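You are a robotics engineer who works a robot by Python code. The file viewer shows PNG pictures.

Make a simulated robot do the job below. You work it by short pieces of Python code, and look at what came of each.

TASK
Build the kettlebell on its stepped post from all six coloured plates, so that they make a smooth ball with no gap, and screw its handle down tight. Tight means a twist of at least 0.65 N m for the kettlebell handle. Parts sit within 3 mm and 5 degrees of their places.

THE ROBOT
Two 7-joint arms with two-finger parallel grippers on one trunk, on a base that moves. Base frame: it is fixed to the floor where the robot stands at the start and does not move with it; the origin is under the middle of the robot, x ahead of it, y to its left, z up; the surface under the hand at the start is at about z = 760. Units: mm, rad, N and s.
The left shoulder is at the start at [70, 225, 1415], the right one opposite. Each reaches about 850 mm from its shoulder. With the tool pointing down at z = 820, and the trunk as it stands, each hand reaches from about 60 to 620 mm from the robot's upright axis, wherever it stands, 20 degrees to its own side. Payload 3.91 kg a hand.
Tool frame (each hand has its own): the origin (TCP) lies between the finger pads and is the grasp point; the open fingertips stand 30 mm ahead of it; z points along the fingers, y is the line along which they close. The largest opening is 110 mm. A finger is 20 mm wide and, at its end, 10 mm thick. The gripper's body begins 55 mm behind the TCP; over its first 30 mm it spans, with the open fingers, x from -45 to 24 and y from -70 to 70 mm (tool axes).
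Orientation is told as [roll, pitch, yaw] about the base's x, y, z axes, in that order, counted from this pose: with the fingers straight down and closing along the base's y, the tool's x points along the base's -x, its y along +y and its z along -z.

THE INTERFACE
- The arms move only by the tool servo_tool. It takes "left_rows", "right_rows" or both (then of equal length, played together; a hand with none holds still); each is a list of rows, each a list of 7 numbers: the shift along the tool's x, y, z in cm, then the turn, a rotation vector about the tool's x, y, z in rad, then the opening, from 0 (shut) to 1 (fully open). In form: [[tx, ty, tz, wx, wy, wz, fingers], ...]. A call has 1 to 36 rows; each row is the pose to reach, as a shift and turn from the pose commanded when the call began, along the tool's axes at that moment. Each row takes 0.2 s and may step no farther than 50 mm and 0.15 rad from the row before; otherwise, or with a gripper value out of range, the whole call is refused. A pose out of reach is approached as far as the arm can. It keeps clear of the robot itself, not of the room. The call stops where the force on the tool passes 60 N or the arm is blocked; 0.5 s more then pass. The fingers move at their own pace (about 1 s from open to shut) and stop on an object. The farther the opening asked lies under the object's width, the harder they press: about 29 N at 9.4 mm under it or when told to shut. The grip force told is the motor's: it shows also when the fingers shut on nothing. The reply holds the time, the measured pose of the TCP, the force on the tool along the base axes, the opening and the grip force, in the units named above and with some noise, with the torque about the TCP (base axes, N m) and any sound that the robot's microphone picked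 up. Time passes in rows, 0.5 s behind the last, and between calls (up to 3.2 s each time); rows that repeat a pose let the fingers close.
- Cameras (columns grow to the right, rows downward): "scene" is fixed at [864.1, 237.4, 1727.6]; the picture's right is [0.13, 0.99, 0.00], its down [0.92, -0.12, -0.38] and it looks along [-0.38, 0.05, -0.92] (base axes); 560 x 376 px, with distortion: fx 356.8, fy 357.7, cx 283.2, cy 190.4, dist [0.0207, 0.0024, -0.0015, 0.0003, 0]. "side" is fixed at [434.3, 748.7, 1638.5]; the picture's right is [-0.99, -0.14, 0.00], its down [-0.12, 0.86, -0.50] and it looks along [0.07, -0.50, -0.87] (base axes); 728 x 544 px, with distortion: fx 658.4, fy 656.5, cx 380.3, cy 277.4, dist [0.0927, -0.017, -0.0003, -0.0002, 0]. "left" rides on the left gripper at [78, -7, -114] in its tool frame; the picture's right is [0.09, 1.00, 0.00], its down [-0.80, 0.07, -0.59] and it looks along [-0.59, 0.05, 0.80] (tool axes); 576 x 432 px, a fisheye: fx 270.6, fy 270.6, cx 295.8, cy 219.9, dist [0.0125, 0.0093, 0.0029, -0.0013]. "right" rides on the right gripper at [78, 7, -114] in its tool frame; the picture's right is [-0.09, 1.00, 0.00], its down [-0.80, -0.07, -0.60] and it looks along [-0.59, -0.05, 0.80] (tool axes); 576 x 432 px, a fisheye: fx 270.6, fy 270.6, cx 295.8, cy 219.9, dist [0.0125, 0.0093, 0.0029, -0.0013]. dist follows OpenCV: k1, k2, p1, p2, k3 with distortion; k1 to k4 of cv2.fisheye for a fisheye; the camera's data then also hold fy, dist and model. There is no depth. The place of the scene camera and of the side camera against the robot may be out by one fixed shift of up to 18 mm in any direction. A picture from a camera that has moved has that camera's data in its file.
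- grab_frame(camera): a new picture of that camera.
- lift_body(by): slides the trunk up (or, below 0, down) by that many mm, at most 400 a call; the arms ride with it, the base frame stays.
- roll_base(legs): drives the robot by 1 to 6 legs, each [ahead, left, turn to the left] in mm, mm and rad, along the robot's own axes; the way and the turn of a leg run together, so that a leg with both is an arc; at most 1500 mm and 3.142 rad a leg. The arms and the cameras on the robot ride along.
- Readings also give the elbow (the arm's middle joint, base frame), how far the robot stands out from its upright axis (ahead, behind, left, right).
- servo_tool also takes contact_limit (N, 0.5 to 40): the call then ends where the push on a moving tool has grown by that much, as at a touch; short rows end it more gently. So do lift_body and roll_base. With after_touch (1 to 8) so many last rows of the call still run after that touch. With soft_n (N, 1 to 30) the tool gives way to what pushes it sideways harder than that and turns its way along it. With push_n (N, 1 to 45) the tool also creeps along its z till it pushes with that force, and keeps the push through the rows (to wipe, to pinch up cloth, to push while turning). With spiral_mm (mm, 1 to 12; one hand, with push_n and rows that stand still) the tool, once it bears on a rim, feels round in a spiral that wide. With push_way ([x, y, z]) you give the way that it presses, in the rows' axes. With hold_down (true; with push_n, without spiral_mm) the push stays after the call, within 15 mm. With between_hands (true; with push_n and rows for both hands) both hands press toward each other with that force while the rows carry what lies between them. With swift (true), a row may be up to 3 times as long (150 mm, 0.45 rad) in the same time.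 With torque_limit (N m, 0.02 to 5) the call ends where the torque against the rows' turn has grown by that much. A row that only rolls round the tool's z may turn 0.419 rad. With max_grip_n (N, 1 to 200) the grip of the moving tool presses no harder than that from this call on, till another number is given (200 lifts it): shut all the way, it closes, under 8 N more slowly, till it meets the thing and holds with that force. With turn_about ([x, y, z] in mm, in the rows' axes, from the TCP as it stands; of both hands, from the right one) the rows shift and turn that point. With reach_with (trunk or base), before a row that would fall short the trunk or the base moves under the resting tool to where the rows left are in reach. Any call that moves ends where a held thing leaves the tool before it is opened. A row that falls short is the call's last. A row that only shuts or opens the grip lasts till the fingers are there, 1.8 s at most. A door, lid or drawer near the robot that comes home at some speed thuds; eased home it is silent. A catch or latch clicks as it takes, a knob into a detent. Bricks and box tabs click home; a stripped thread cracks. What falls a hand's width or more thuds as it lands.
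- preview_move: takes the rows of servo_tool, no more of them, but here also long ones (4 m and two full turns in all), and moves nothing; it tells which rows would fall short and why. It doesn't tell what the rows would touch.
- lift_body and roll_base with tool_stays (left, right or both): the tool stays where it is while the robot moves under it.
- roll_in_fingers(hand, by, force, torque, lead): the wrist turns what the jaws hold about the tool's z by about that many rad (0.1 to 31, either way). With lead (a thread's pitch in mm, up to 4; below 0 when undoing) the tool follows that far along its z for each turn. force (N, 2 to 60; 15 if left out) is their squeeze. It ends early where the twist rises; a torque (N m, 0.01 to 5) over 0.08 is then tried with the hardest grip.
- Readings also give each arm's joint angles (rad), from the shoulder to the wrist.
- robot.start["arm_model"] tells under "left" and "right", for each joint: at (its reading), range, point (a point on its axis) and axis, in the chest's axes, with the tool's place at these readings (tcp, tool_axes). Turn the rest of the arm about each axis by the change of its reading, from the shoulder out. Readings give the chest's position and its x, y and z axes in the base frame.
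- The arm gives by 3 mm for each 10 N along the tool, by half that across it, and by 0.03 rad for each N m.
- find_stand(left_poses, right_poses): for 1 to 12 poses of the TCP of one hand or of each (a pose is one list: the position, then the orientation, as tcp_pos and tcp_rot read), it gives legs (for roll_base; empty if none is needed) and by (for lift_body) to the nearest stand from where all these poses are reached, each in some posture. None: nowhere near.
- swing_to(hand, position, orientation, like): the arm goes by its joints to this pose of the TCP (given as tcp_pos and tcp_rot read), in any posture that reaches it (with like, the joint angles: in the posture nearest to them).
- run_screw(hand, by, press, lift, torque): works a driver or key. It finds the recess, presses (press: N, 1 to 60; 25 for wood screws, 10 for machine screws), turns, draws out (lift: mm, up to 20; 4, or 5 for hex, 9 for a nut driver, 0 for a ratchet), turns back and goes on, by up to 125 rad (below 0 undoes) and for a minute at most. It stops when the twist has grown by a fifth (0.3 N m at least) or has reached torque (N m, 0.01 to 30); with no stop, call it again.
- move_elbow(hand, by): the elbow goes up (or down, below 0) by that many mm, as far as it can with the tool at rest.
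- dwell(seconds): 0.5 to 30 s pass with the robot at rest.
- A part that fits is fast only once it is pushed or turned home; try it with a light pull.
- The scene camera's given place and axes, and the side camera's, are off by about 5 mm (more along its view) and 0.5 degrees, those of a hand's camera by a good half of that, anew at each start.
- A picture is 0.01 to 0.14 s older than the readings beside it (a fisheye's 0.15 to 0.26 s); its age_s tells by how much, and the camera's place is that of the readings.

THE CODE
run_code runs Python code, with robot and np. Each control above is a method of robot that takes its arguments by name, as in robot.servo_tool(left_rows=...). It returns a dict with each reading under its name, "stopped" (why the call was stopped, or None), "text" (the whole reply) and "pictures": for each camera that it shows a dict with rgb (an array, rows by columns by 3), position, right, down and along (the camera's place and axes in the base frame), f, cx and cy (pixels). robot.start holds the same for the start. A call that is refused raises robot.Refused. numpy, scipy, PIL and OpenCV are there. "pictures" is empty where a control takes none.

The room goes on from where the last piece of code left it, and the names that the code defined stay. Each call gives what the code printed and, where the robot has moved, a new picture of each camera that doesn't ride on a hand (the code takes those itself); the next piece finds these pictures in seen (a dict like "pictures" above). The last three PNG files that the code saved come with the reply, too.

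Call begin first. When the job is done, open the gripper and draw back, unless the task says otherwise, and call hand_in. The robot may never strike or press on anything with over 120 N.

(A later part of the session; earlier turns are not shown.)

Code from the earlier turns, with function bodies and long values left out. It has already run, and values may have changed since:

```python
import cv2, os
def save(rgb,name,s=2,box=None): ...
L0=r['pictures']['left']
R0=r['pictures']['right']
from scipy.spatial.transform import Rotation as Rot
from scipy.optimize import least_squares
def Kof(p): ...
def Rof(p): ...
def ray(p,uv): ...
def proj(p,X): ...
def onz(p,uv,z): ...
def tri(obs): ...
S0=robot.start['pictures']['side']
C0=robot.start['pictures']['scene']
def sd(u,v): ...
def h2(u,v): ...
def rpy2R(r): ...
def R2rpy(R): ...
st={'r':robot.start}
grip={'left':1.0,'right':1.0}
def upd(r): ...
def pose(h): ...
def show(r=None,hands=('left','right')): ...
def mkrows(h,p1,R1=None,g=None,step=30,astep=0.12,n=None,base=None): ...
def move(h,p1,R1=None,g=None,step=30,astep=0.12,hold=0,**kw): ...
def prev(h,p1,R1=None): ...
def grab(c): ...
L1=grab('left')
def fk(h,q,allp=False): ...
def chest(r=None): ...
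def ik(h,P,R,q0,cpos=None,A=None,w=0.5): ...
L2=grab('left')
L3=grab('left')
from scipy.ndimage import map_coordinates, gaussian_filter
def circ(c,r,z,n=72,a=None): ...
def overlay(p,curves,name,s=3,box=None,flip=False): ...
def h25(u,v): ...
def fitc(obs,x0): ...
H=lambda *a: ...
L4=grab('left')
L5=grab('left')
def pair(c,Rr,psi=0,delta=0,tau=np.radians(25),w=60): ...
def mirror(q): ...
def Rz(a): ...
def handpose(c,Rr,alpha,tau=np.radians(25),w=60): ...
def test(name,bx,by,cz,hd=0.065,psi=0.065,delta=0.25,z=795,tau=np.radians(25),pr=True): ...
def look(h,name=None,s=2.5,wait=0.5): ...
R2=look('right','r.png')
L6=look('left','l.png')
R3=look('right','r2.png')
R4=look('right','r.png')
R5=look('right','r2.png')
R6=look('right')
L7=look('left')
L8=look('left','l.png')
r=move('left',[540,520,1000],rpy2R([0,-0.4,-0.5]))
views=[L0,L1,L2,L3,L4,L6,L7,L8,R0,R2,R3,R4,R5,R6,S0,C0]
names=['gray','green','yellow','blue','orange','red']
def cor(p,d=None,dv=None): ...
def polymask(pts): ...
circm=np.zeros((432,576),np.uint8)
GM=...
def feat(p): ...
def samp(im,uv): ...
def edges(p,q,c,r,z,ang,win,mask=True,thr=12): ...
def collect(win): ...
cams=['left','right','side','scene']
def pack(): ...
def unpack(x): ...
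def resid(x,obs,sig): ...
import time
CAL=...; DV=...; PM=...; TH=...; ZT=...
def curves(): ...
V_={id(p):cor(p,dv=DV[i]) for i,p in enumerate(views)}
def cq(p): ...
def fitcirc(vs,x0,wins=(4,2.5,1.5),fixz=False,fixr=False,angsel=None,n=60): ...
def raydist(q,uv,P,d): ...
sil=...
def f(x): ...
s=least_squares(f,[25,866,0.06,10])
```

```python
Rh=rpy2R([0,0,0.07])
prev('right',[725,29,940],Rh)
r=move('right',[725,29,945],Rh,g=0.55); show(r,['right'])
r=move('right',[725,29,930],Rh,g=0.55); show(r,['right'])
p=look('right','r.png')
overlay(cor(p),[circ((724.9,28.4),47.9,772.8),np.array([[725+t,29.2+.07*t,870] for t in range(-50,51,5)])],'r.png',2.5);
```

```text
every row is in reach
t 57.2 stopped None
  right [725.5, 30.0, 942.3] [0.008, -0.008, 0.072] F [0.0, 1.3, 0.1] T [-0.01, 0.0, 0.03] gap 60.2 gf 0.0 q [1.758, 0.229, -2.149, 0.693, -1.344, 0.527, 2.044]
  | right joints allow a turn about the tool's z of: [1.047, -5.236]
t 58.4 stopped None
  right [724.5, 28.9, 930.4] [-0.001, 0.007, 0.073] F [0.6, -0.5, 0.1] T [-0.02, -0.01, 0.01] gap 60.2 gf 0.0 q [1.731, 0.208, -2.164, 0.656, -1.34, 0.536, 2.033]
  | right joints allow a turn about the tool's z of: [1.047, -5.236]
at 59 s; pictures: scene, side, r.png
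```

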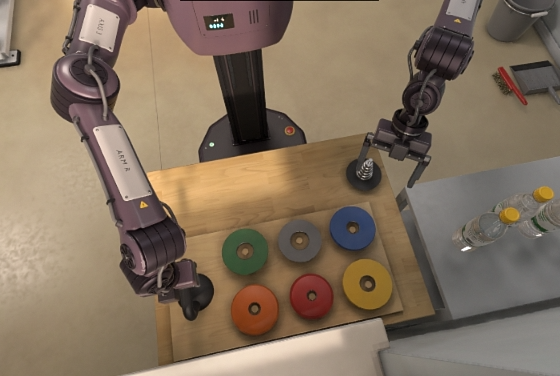

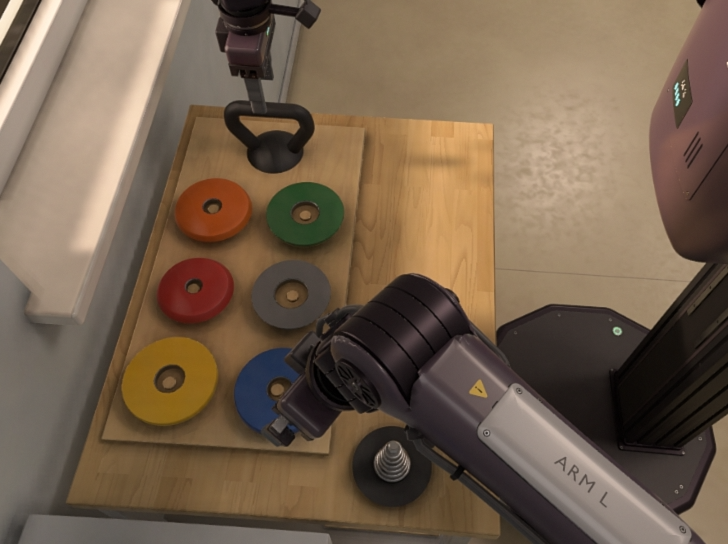

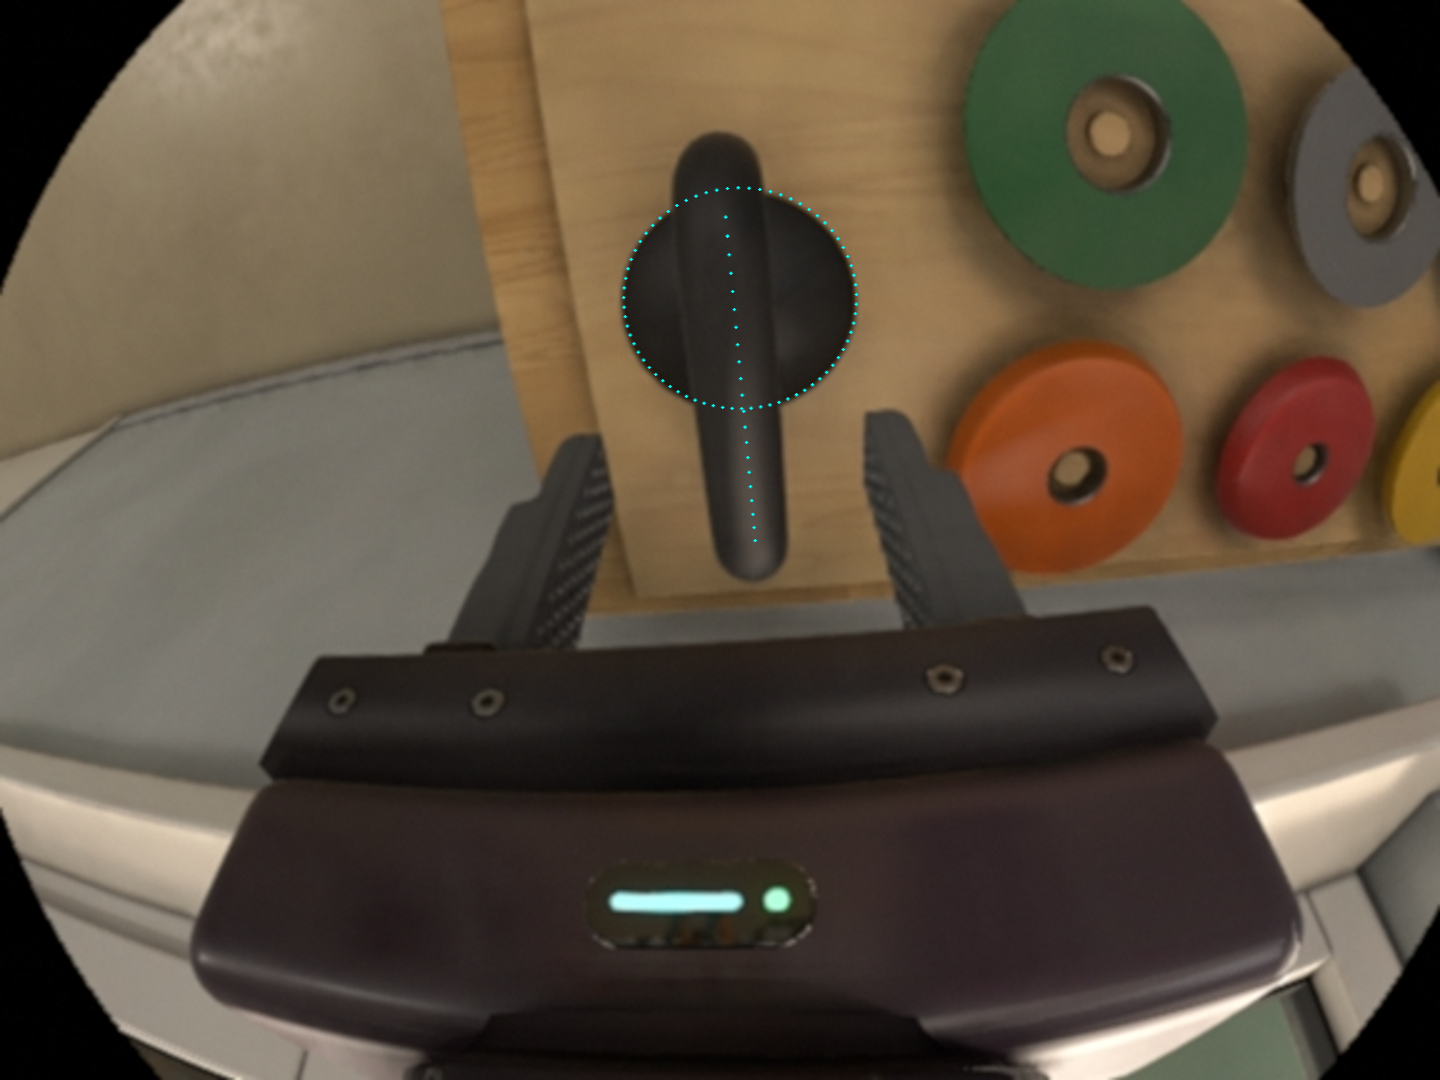

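```python
def setgrip(h,g,n=1,**kw):
    grip[h]=g; return upd(robot.servo_tool(**{h+'_rows':[[0,0,0,0,0,0,g]]*n},**kw))
r=move('right',[725,28.7,873],Rh,step=15,contact_limit=8); show(r,['right'])
r=setgrip('right',0.0,3); show(r,['right'])
P,R=pose('right')
r=move('right',P+[0,0,12],Rh,step=4,hold=3); show(r,['right'])
r=move('right',P+[0,0,55],Rh,step=10,hold=3); show(r,['right'])
p=look('right','r.png')
```

```text
t 61.7 stopped None
  right [723.7, 29.8, 874.4] [-0.007, 0.003, 0.066] F [-0.6, 0.3, 0.5] T [0.04, -0.01, 0.03] gap 60.2 gf 0.0 q [1.62, 0.197, -2.15, 0.616, -1.258, 0.483, 2.056]
  | right joints allow a turn about the tool's z of: [1.222, -5.411]
t 63.0 stopped None
  right [724.2, 28.8, 875.5] [0.0, -0.003, 0.068] F [-1.9, 0.8, 1.9] T [-0.03, -0.22, 0.07] gap 24.3 gf 28.7 q [1.621, 0.204, -2.143, 0.623, -1.255, 0.476, 2.054]
  | right joints allow a turn about the tool's z of: [1.222, -5.411]
t 65.0 stopped None
  right [724.8, 27.1, 885.6] [0.0, 0.004, 0.069] F [-0.5, 0.2, -10.4] T [-0.01, 0.04, -0.04] gap 24.3 gf 28.9 q [1.644, 0.211, -2.136, 0.634, -1.281, 0.478, 2.047]
  | right joints allow a turn about the tool's z of: [1.222, -5.411]
t 66.7 stopped stopped in row 7 (right hand): the held thing left the tool; the commanded pose is now the measured one
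  right [723.1, 33.0, 931.8] [-0.005, -0.007, 0.068] F [-0.2, -0.1, 0.2] T [0.01, -0.05, 0.02] gap 0.0 gf 23.2 q [1.726, 0.227, -2.107, 0.686, -1.356, 0.473, 2.042]
  | right joints allow a turn about the tool's z of: [1.047, -5.411]
  | stopped in row 7 (right hand): the held thing left the tool; the commanded pose is now the measured one
at 67 s; pictures: scene, side, r.png
```

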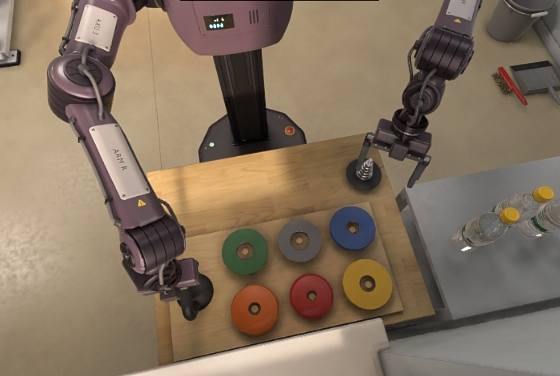

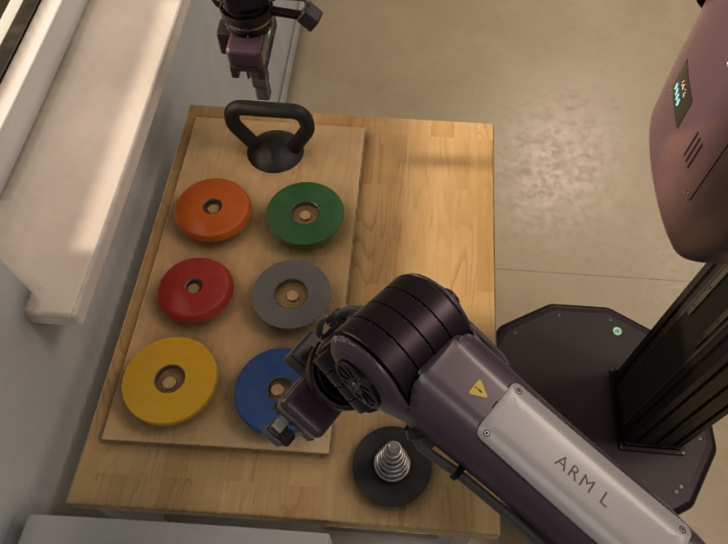

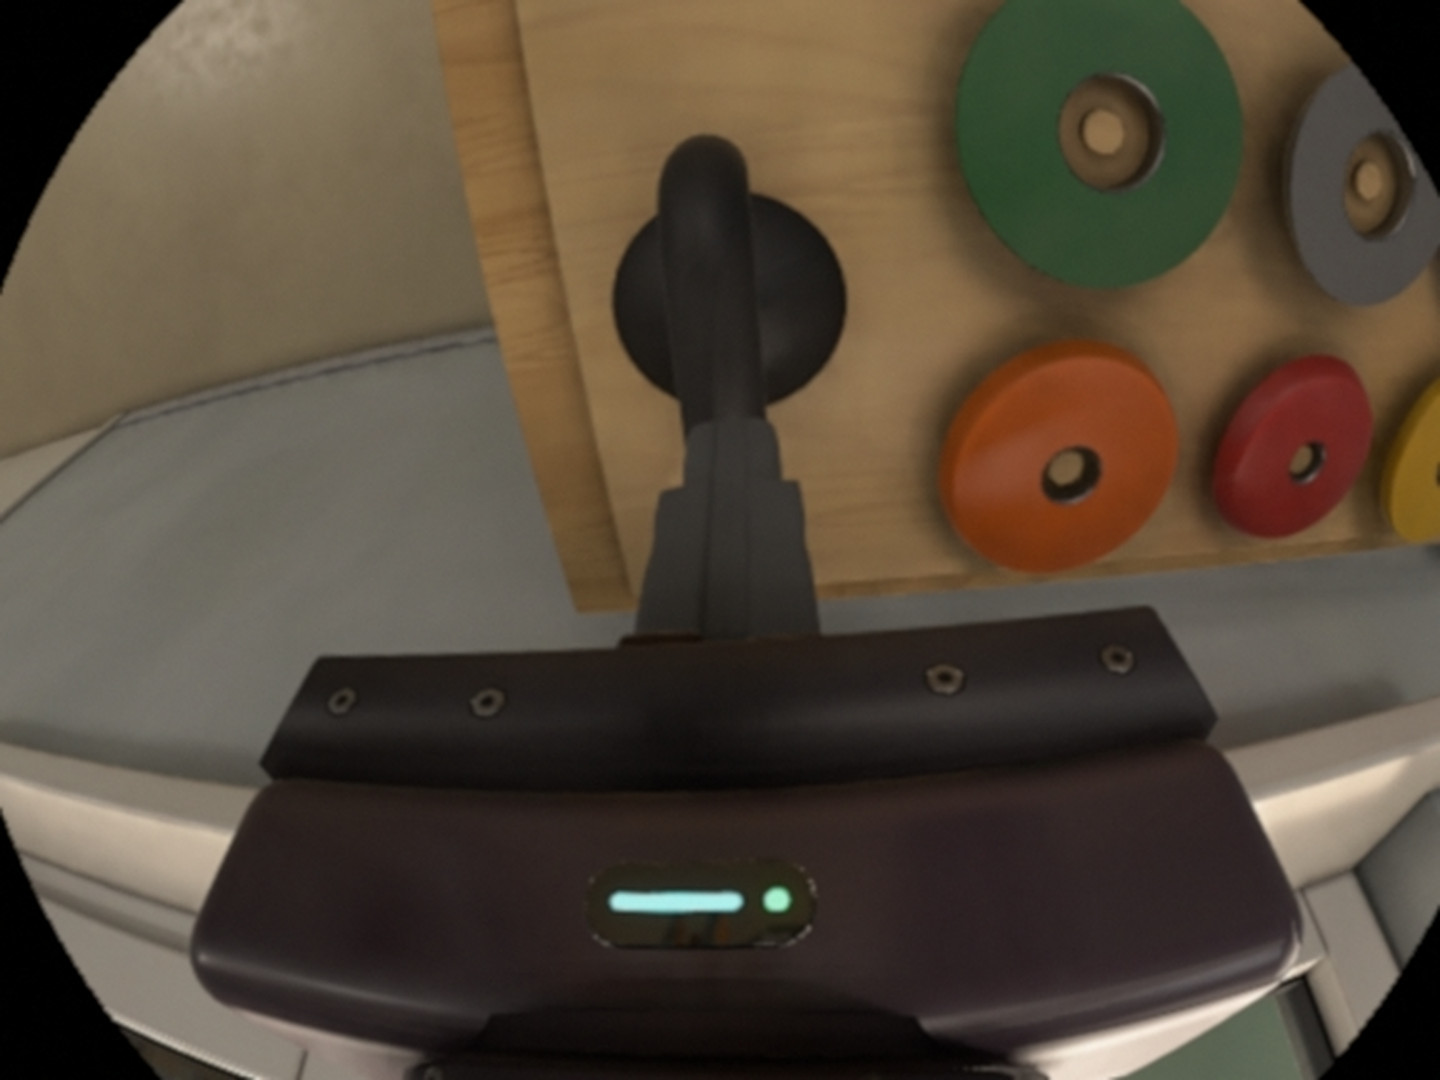

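```python
print(st['r']['text'][-300:])
r=setgrip('right',0.55,3)
r=move('right',[725,28.7,900],Rh,step=15)
r=move('right',[725,28.7,866],Rh,step=15,contact_limit=8); show(r,['right'])
r=setgrip('right',0.0,3); show(r,['right'])
pa=look('right'); sa=grab('side'); ims=[pa['rgb'][60:260,200:400]]; ims2=[sa['rgb'][60:190,210:340]]
for i in range(3):
    r=upd(robot.servo_tool(right_rows=[[0,0,-0.15,0,0,0,0],[0,0,-0.3,0,0,0,0]]+[[0,0,-0.3,0,0,0,0]]*3)); show(r,['right'])
    pb=grab('right'); ims.append(pb['rgb'][60:260,200:400]); ims2.append(grab('side')['rgb'][60:190,210:340])
save(np.hstack(ims),'r.png',2); save(np.hstack(ims2),'s.png',3)
```

```text
1, 2.044]
right_elbow: [434.5, -45.5, 1234.1]
trunk travel left (down, up): [-694.0, 246.0]
robot x, y, heading: [52.5, 209.3, 0.065]
stands out: [705.0, 265.0, 573.0, 353.0]
chest position: [60.0, 209.6, 1197.9]
chest axes: [[0.9976, 0.069, -0.0048], [-0.069, 0.9976, -0.001], [0.0047, 0.0013, 1.0]]
t 72.2 stopped None
  right [725.6, 26.1, 864.1] [0.002, -0.003, 0.07] F [0.1, 0.2, -0.1] T [-0.06, 0.0, 0.01] gap 60.6 gf 0.0 q [1.587, 0.192, -2.122, 0.571, -1.258, 0.463, 2.021]
  | right joints allow a turn about the tool's z of: [1.222, -5.411]
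t 73.8 stopped None
  right [725.0, 28.0, 865.4] [-0.004, 0.001, 0.07] F [-0.8, 2.4, -0.5] T [0.04, 0.24, -0.01] gap 24.0 gf 28.8 q [1.585, 0.183, -2.128, 0.562, -1.262, 0.466, 2.019]
  | right joints allow a turn about the tool's z of: [1.222, -5.411]
t 75.4 stopped None
  right [725.9, 25.8, 865.1] [-0.002, 0.001, 0.069] F [0.1, -0.2, -10.4] T [-0.02, 0.01, 0.0] gap 24.0 gf 29.2 q [1.588, 0.188, -2.121, 0.571, -1.265, 0.461, 2.021]
  | right joints allow a turn about the tool's z of: [1.396, -5.411]
t 76.5 stopped None
  right [727.4, 27.4, 869.1] [0.0, 0.002, 0.068] F [0.2, -0.1, -11.1] T [0.01, 0.0, 0.0] gap 24.0 gf 28.8 q [1.592, 0.183, -2.124, 0.562, -1.271, 0.468, 2.018]
  | right joints allow a turn about the tool's z of: [1.222, -5.411]
t 78.3 stopped None
  right [726.1, 28.8, 875.4] [0.0, 0.002, 0.068] F [0.3, 0.3, -10.9] T [-0.01, -0.02, -0.03] gap 24.0 gf 28.9 q [1.609, 0.201, -2.107, 0.597, -1.283, 0.45, 2.025]
  | right joints allow a turn about the tool's z of: [1.222, -5.411]
at 78 s; pictures: scene, side, r.png, s.png
```

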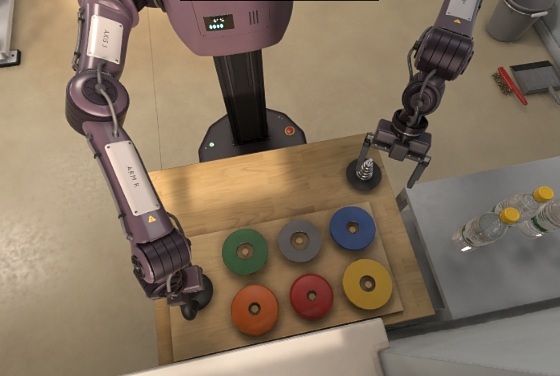

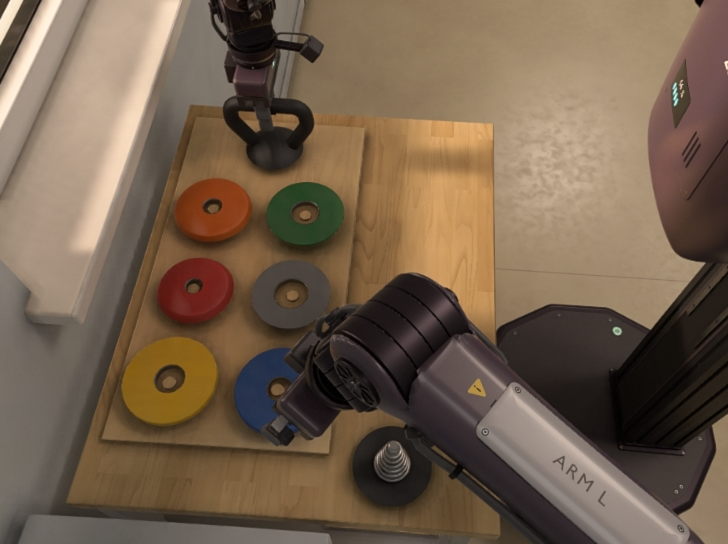

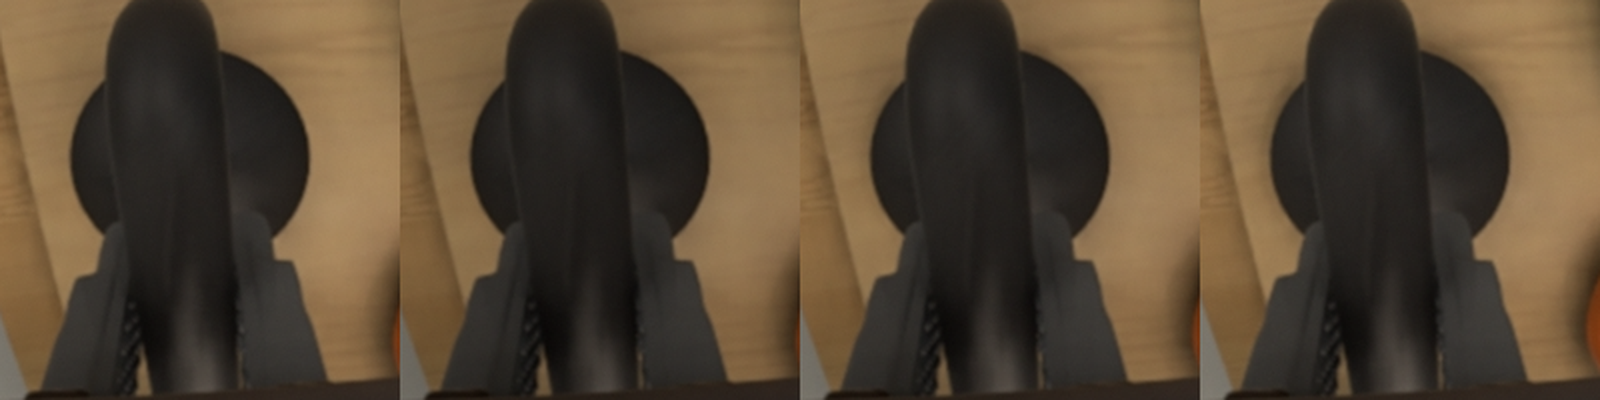

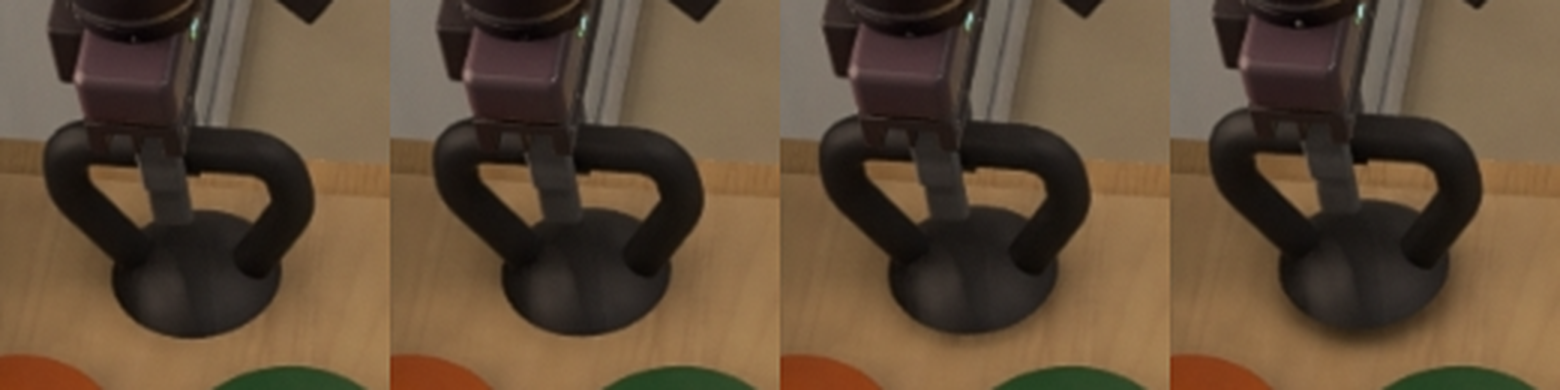

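```python
def fz(h): r=st['r']; return np.array(r[h+'_force'])
for i in range(12):
    r=upd(robot.servo_tool(right_rows=[[0,0,0.1,0,0,0,0],[0,0,0.2,0,0,0,0]]+[[0,0,0.2,0,0,0,0]]*2))
    print(r['right_tcp_pos'],r['right_force'],r['right_finger_gap'],r['stopped'])
    if fz('right')[2]>30: break
pb=grab('right'); save(np.hstack([ims[0],pb['rgb'][60:260,200:400]]),'r.png',3)
```

```text
[725.3, 27.9, 873.2] [-0.4, -1.2, -12.3] 24.0 None
[727.1, 29.1, 871.3] [0.0, -0.3, -12.1] 24.0 None
[725.4, 27.7, 870.0] [-0.1, 0.3, -12.2] 24.0 None
[725.1, 26.8, 866.0] [0.1, 0.8, -11.0] 24.0 None
[726.0, 28.5, 865.1] [0.9, 0.1, -11.3] 24.0 None
[725.7, 28.9, 864.7] [0.5, 0.3, -6.6] 24.0 None
[725.5, 28.9, 864.7] [2.2, 1.5, -2.2] 24.0 None
[725.5, 28.9, 864.7] [2.4, 1.7, 1.0] 24.0 None
[725.2, 29.3, 864.9] [3.5, 1.1, 6.2] 24.0 None
[725.2, 29.3, 864.9] [-1.1, 1.7, 9.7] 24.0 None
[725.3, 29.2, 864.9] [1.2, 0.1, 10.5] 24.0 None
[725.3, 29.2, 864.8] [1.7, 0.6, 14.2] 24.0 None
at 89 s; pictures: scene, side, r.png
```

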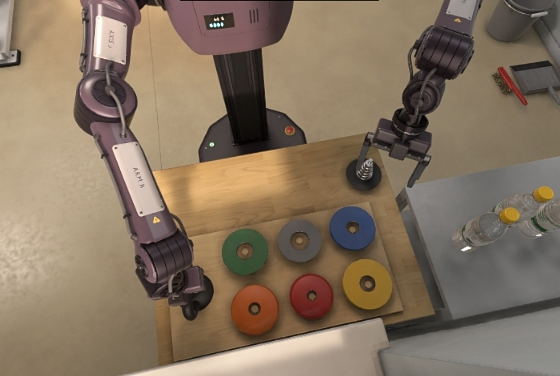

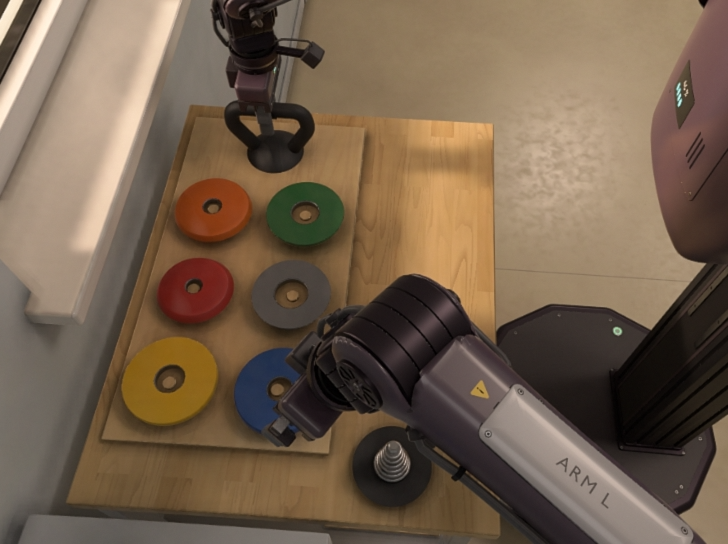

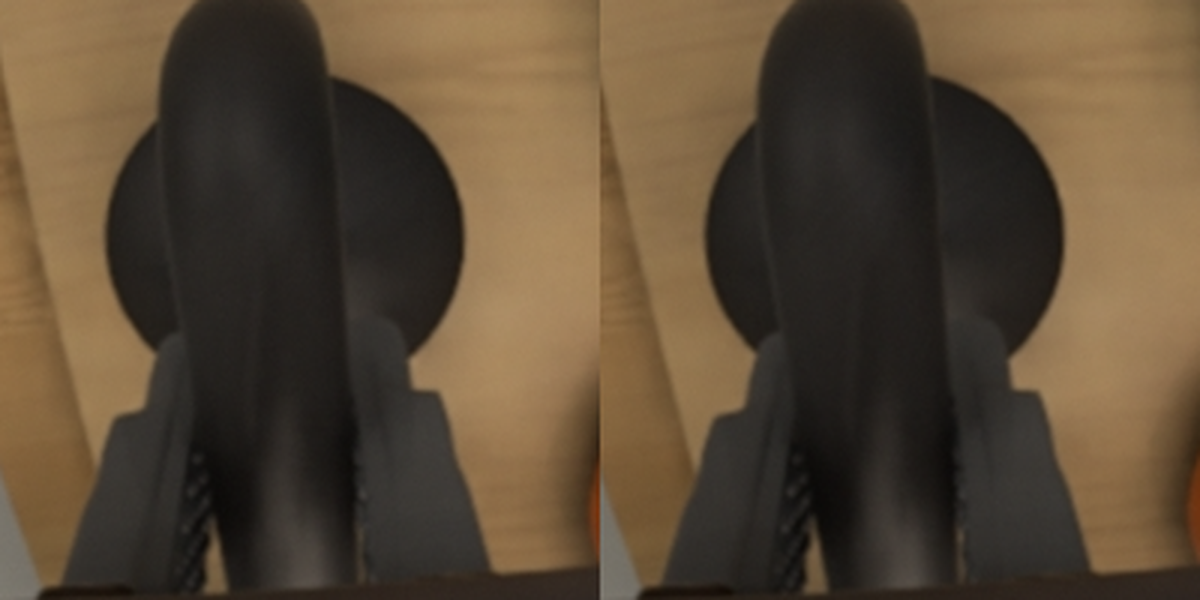

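```python
for i in range(8):
    r=upd(robot.servo_tool(right_rows=[[0,0,0.1,0,0,0,0],[0,0,0.2,0,0,0,0]]+[[0,0,0.2,0,0,0,0]]*2))
    print(r['right_tcp_pos'],r['right_force'],r['right_finger_gap'],r['stopped'])
    if fz('right')[2]>32 or r['right_tcp_pos'][2]<861: break
```

```text
[725.3, 29.2, 864.8] [1.9, 0.4, 20.2] 24.0 None
[725.3, 29.3, 864.8] [1.3, -1.4, 25.0] 24.0 None
[725.3, 29.3, 864.7] [-2.3, -1.5, 25.9] 24.0 None
[725.3, 28.5, 862.7] [-3.4, -0.9, 26.8] 24.3 None
[725.9, 28.7, 861.0] [0.0, 0.4, 27.1] 24.2 None
[725.4, 28.2, 859.3] [0.3, -1.1, 27.1] 24.2 None
at 95 s; pictures: scene, side
```

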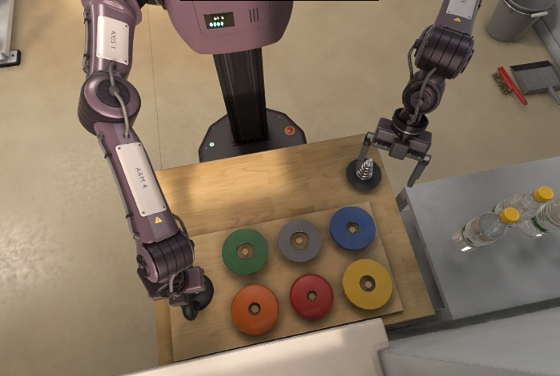

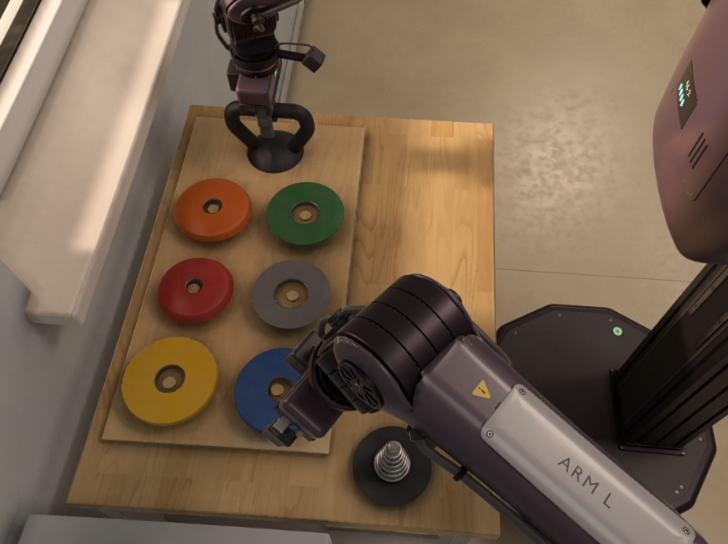

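```python
def rel(h,d,n=2,hold=2,w=(0,0,0),**kw):
    P,R=pose(h); t=R.T@np.array(d,float)/10; ww=R.T@np.array(w,float)
    rows=[[*map(float,t*i/n),*map(float,ww*i/n),grip[h]] for i in range(1,n+1)]; rows+=[rows[-1]]*hold
    return upd(robot.servo_tool(**{h+'_rows':rows},**kw))
for i in range(16):
    r=rel('right',[0,0,4],n=3)
    print(r['right_tcp_pos'],r['right_force'],r['right_wrist_torque'],r['right_finger_gap'],r['stopped'])
    if fz('right')[2]<-17 or r['right_tcp_pos'][2]>897: break
p=look('right','r.png'); save(grab('side')['rgb'],'s.png',5,(200,50,360,200))
```

```text
[725.4, 28.2, 859.2] [-0.5, -0.4, 21.4] [-0.01, -0.07, -0.01] 24.1 None
[725.4, 28.2, 859.2] [0.2, 0.7, 12.4] [-0.02, -0.17, -0.04] 24.1 None
[725.4, 28.2, 859.2] [0.9, 2.4, 5.4] [0.0, -0.16, -0.08] 24.1 None
[725.3, 28.2, 859.2] [2.2, 1.0, -1.9] [0.04, -0.2, -0.07] 24.1 None
[725.6, 26.3, 858.6] [-0.2, -0.6, -11.2] [0.02, -0.01, 0.01] 24.1 None
[725.1, 28.8, 863.1] [0.1, -0.3, -11.4] [0.01, -0.02, -0.01] 24.1 None
[725.2, 28.2, 867.4] [0.3, 0.1, -10.4] [0.02, -0.01, -0.01] 24.1 None
[725.7, 28.3, 872.0] [-0.3, -0.3, -10.9] [0.01, -0.04, 0.0] 24.1 None
[725.2, 28.4, 874.5] [0.0, -0.6, -10.7] [-0.03, -0.02, 0.01] 24.1 None
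[726.5, 27.8, 879.1] [0.7, -0.5, -11.1] [0.01, -0.02, 0.02] 24.1 None
[726.6, 27.9, 883.3] [0.5, 0.0, -11.5] [-0.01, -0.04, 0.0] 24.1 None
[725.0, 27.6, 887.6] [-0.8, 0.6, -11.5] [0.0, -0.02, 0.03] 24.1 None
[724.1, 27.5, 891.9] [-0.1, 0.1, -10.4] [0.01, -0.01, -0.02] 24.1 None
[725.4, 28.8, 896.9] [-0.3, -0.2, -10.8] [-0.02, -0.01, 0.01] 24.1 None
[725.8, 27.2, 898.0] [0.0, 0.1, -11.8] [0.03, 0.02, 0.0] 24.1 None
at 112 s; pictures: scene, side, r.png, s.png
```

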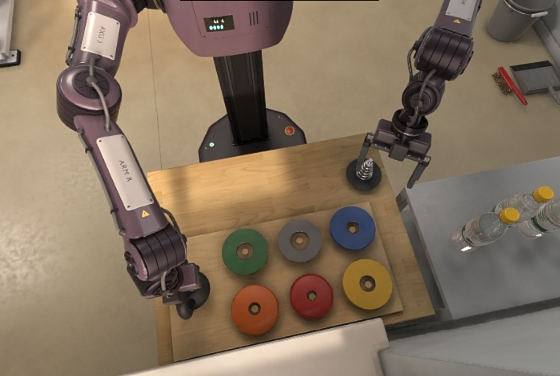

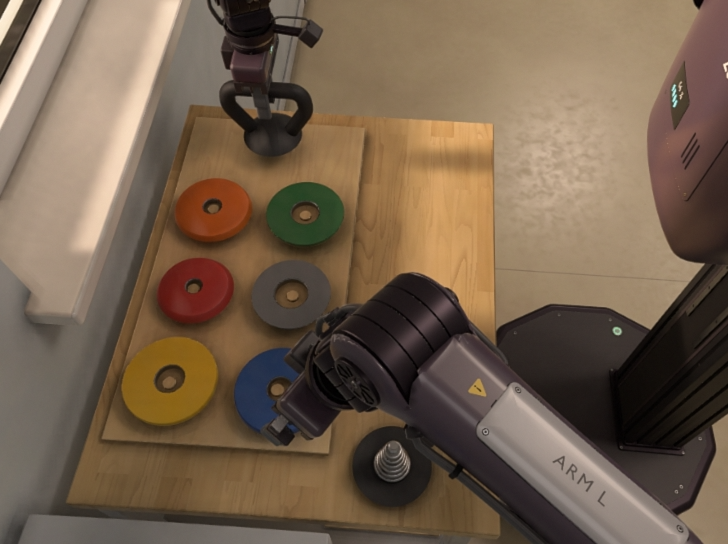

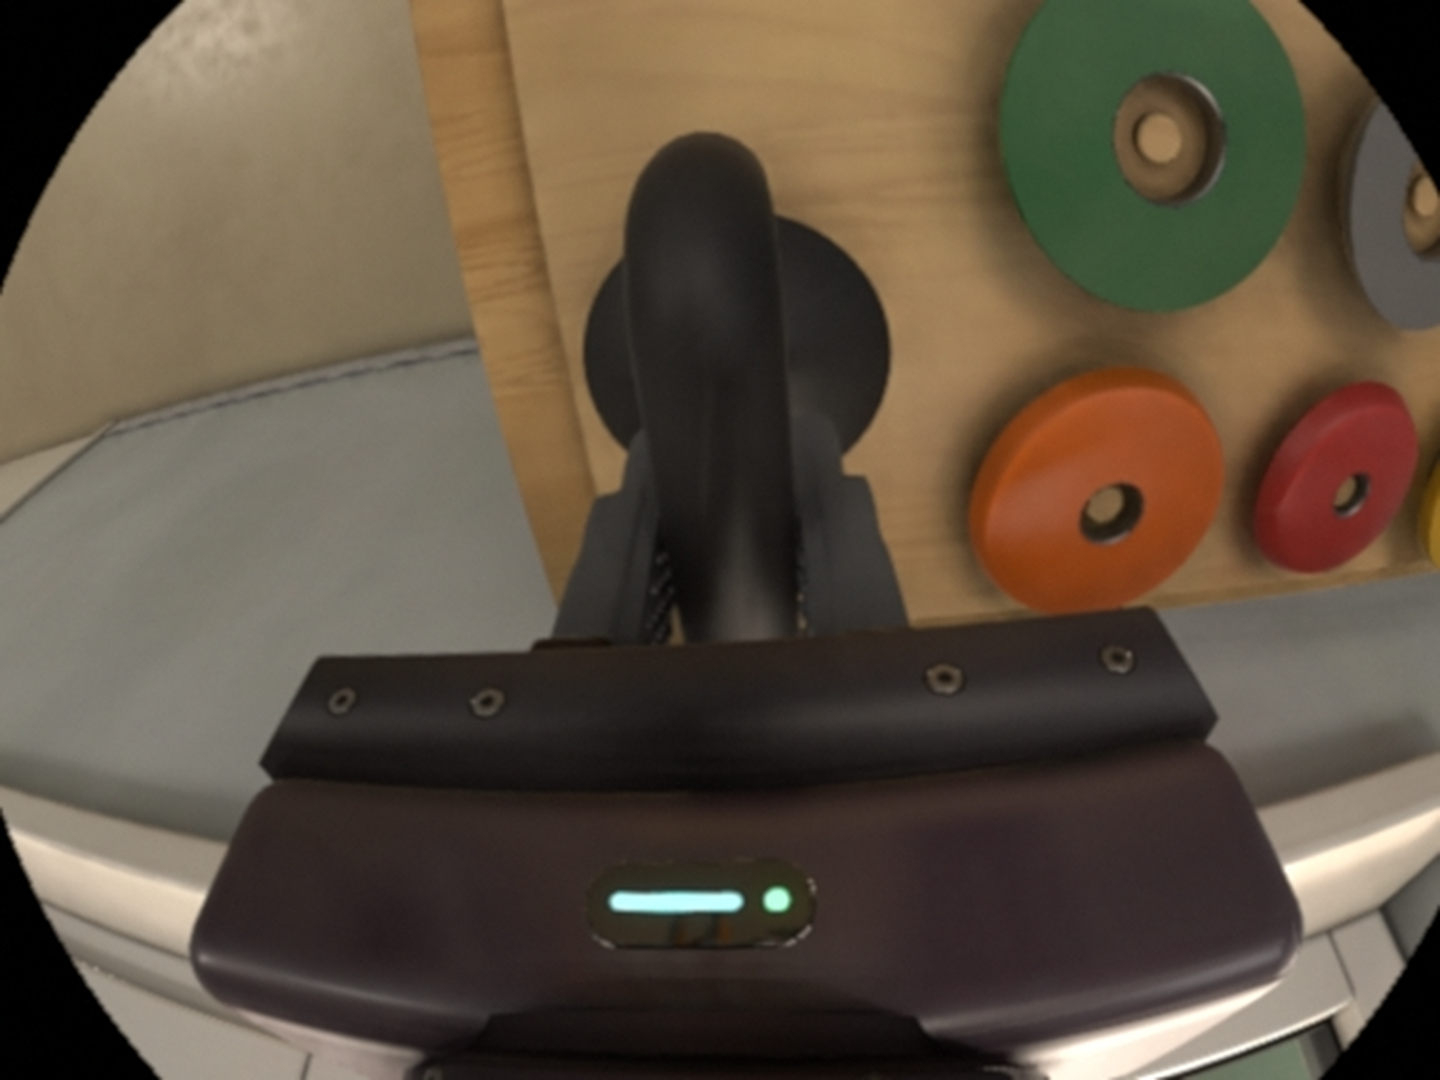

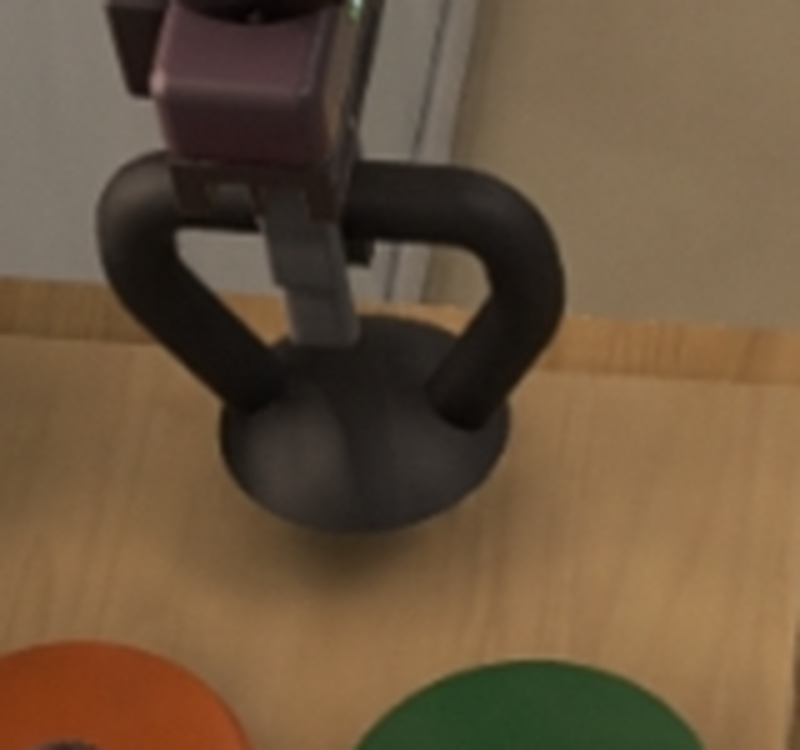

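```python
r=rel('right',[0,0,12],n=4); show(r,['right'])
r=move('right',[455,-10,905],Rh,step=10,hold=2); show(r,['right'])
r=move('right',[455,-10,866],Rh,step=5,hold=2,contact_limit=5); show(r,['right'])
p=look('right','r.png'); save(grab('side')['rgb'],'s.png',4,(200,30,520,220))
```

```text
t 113.2 stopped None
  right [725.0, 27.7, 913.0] [-0.003, 0.003, 0.07] F [-0.7, 0.5, -11.1] T [0.03, 0.0, 0.02] gap 24.1 gf 29.1 q [1.688, 0.225, -2.094, 0.651, -1.344, 0.459, 2.021]
  | right joints allow a turn about the tool's z of: [1.047, -5.411]
t 120.1 stopped None
  right [455.0, -8.3, 902.1] [0.007, 0.001, 0.07] F [0.7, -0.4, -11.1] T [-0.02, -0.03, 0.0] gap 24.1 gf 28.7 q [1.826, 1.063, -1.983, 2.155, -1.339, 0.0, 2.637]
  | right joints allow a turn about the tool's z of: [0.349, -5.585]
t 122.3 stopped None
  right [456.5, -11.9, 866.3] [-0.003, 0.003, 0.069] F [0.3, 0.1, -11.8] T [0.0, -0.02, 0.02] gap 24.1 gf 28.4 q [1.751, 1.037, -2.037, 2.105, -1.258, -0.079, 2.604]
  | right joints allow a turn about the tool's z of: [0.349, -5.585]
at 123 s; pictures: scene, side, r.png, s.png
```

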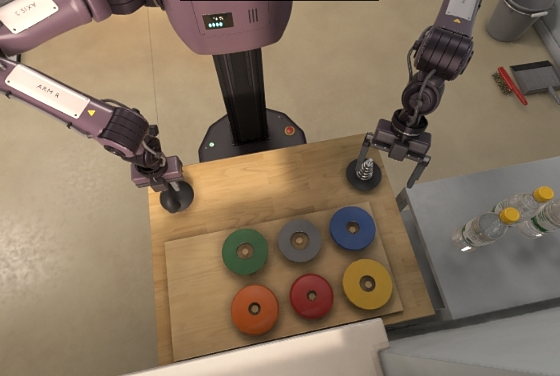

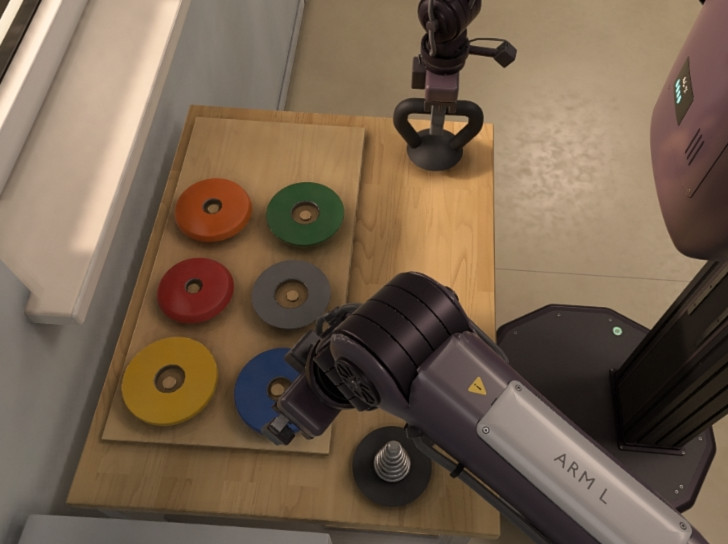

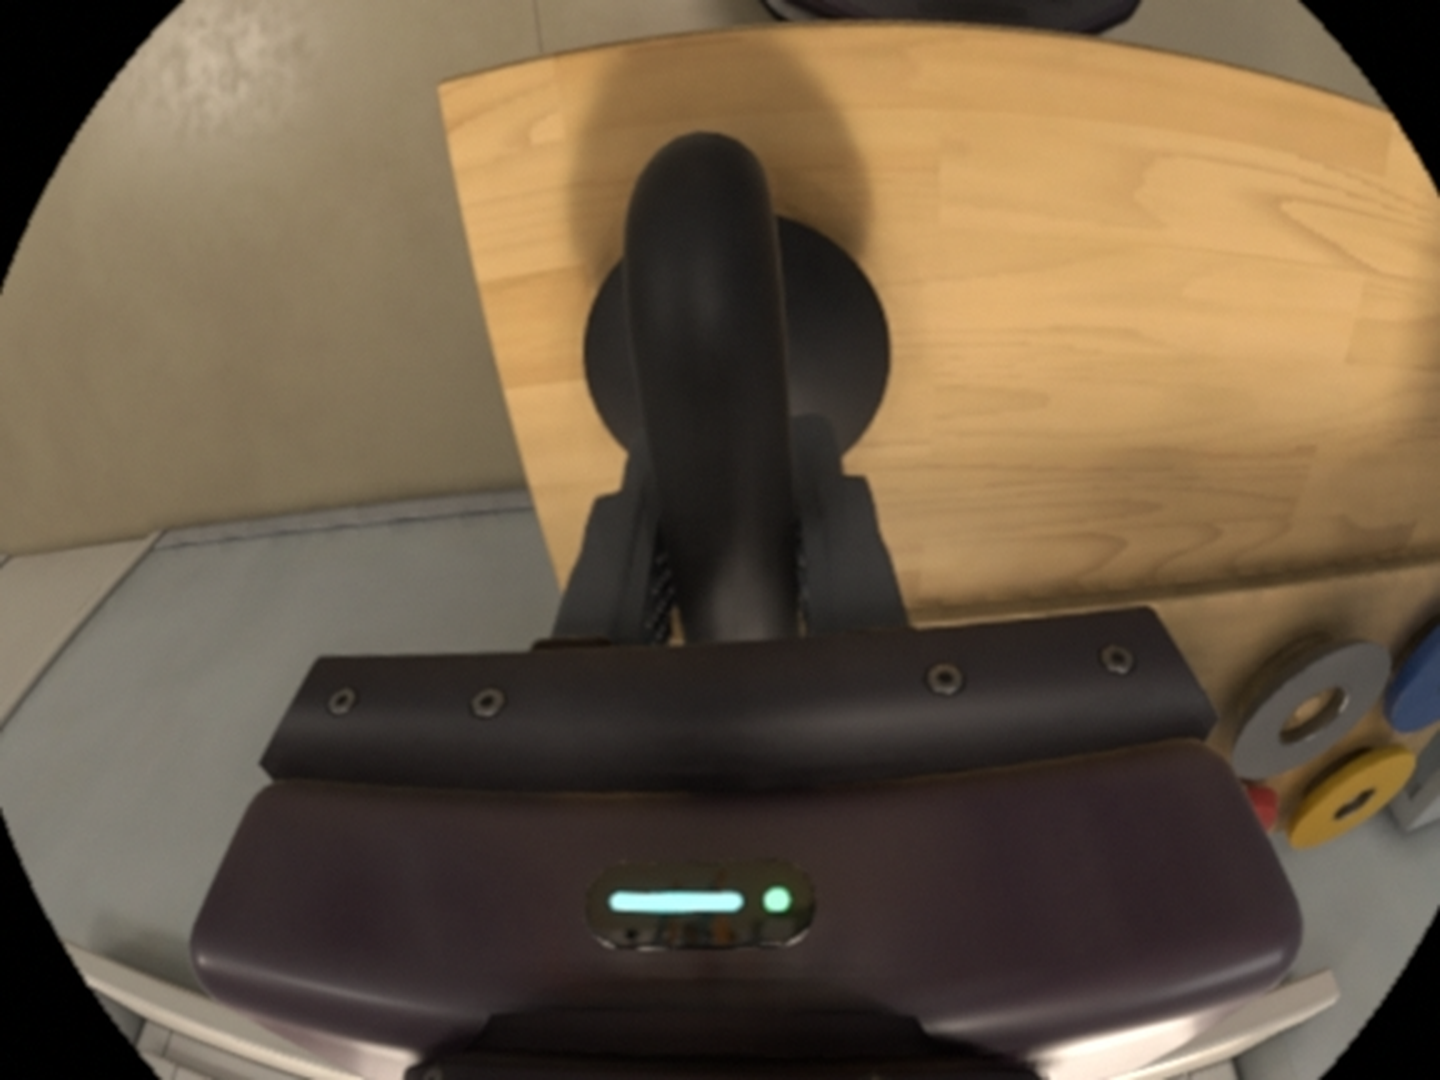

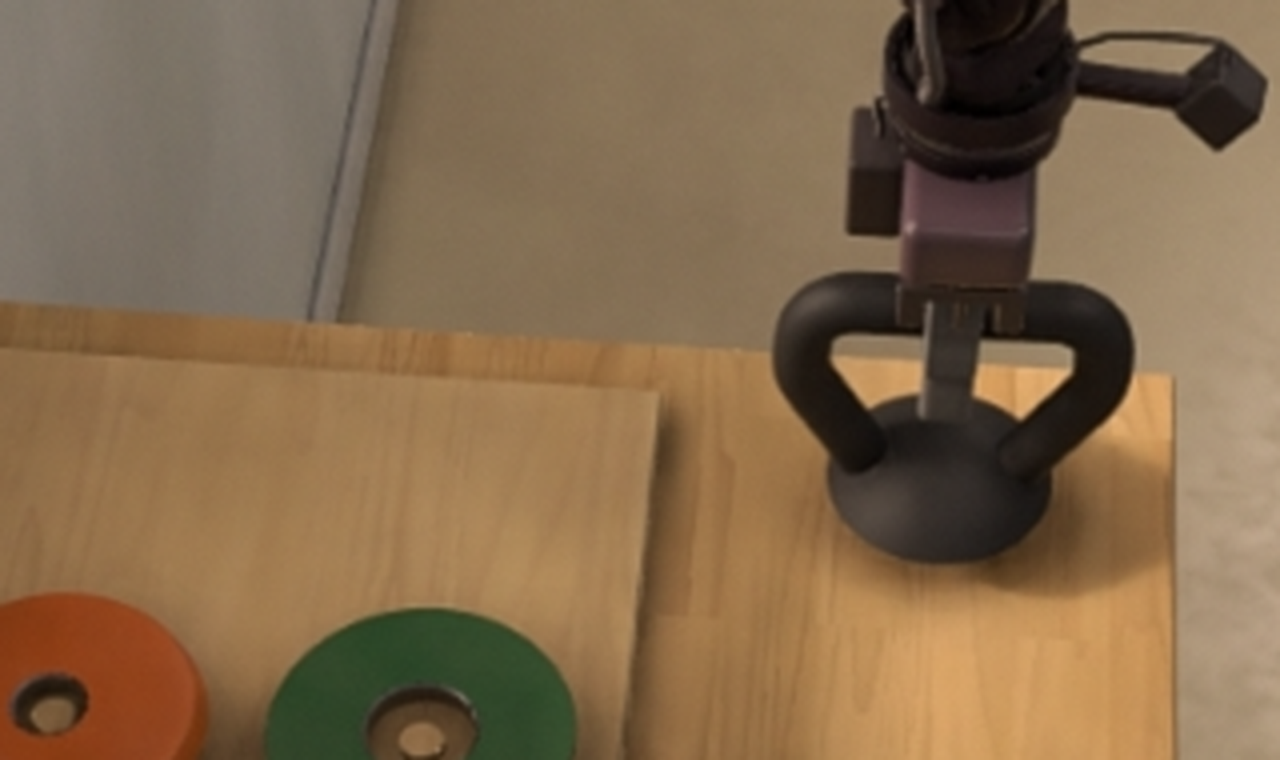

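```python
for i in range(16):
    r=rel('right',[0,0,-4 if pose('right')[0][2]>853 else -2],n=2)
    print(r['right_tcp_pos'],r['right_force'],r['right_wrist_torque'],r['right_finger_gap'],r['stopped'])
    if fz('right')[2]>-2: break
ztouch=pose('right')[0][2]
if fz('right')[2]>-2:
    r=setgrip('right',0.6,3); r=rel('right',[0,0,90],n=5); show(r,['right'])
```

```text
[456.7, -10.7, 862.6] [-0.8, 0.4, -11.0] [0.02, 0.0, 0.01] 24.1 None
[456.7, -10.5, 858.1] [0.0, -0.5, -11.5] [0.02, 0.0, 0.03] 24.1 None
[455.5, -10.5, 853.9] [-0.1, -0.2, -10.7] [0.0, -0.01, -0.02] 24.1 None
[456.5, -11.5, 852.0] [0.2, -0.2, -11.2] [-0.01, -0.02, -0.01] 24.1 None
[455.8, -11.1, 848.8] [0.0, -0.2, -11.2] [-0.01, -0.03, 0.0] 24.1 None
[456.1, -11.8, 846.6] [-1.4, -0.8, -9.1] [-0.01, -0.03, -0.02] 24.1 None
[455.8, -11.7, 846.4] [-2.2, -0.5, -0.4] [-0.2, -0.07, -0.06] 24.1 None
t 132.7 stopped None
  right [454.9, -10.6, 935.6] [0.001, -0.004, 0.069] F [-0.6, -0.1, 0.3] T [0.0, -0.01, -0.02] gap 66.0 gf 0.2 q [2.004, 1.054, -2.082, 2.19, -1.34, 0.089, 2.663]
  | right joints allow a turn about the tool's z of: [0.349, -5.76]
at 133 s; pictures: scene, side
```

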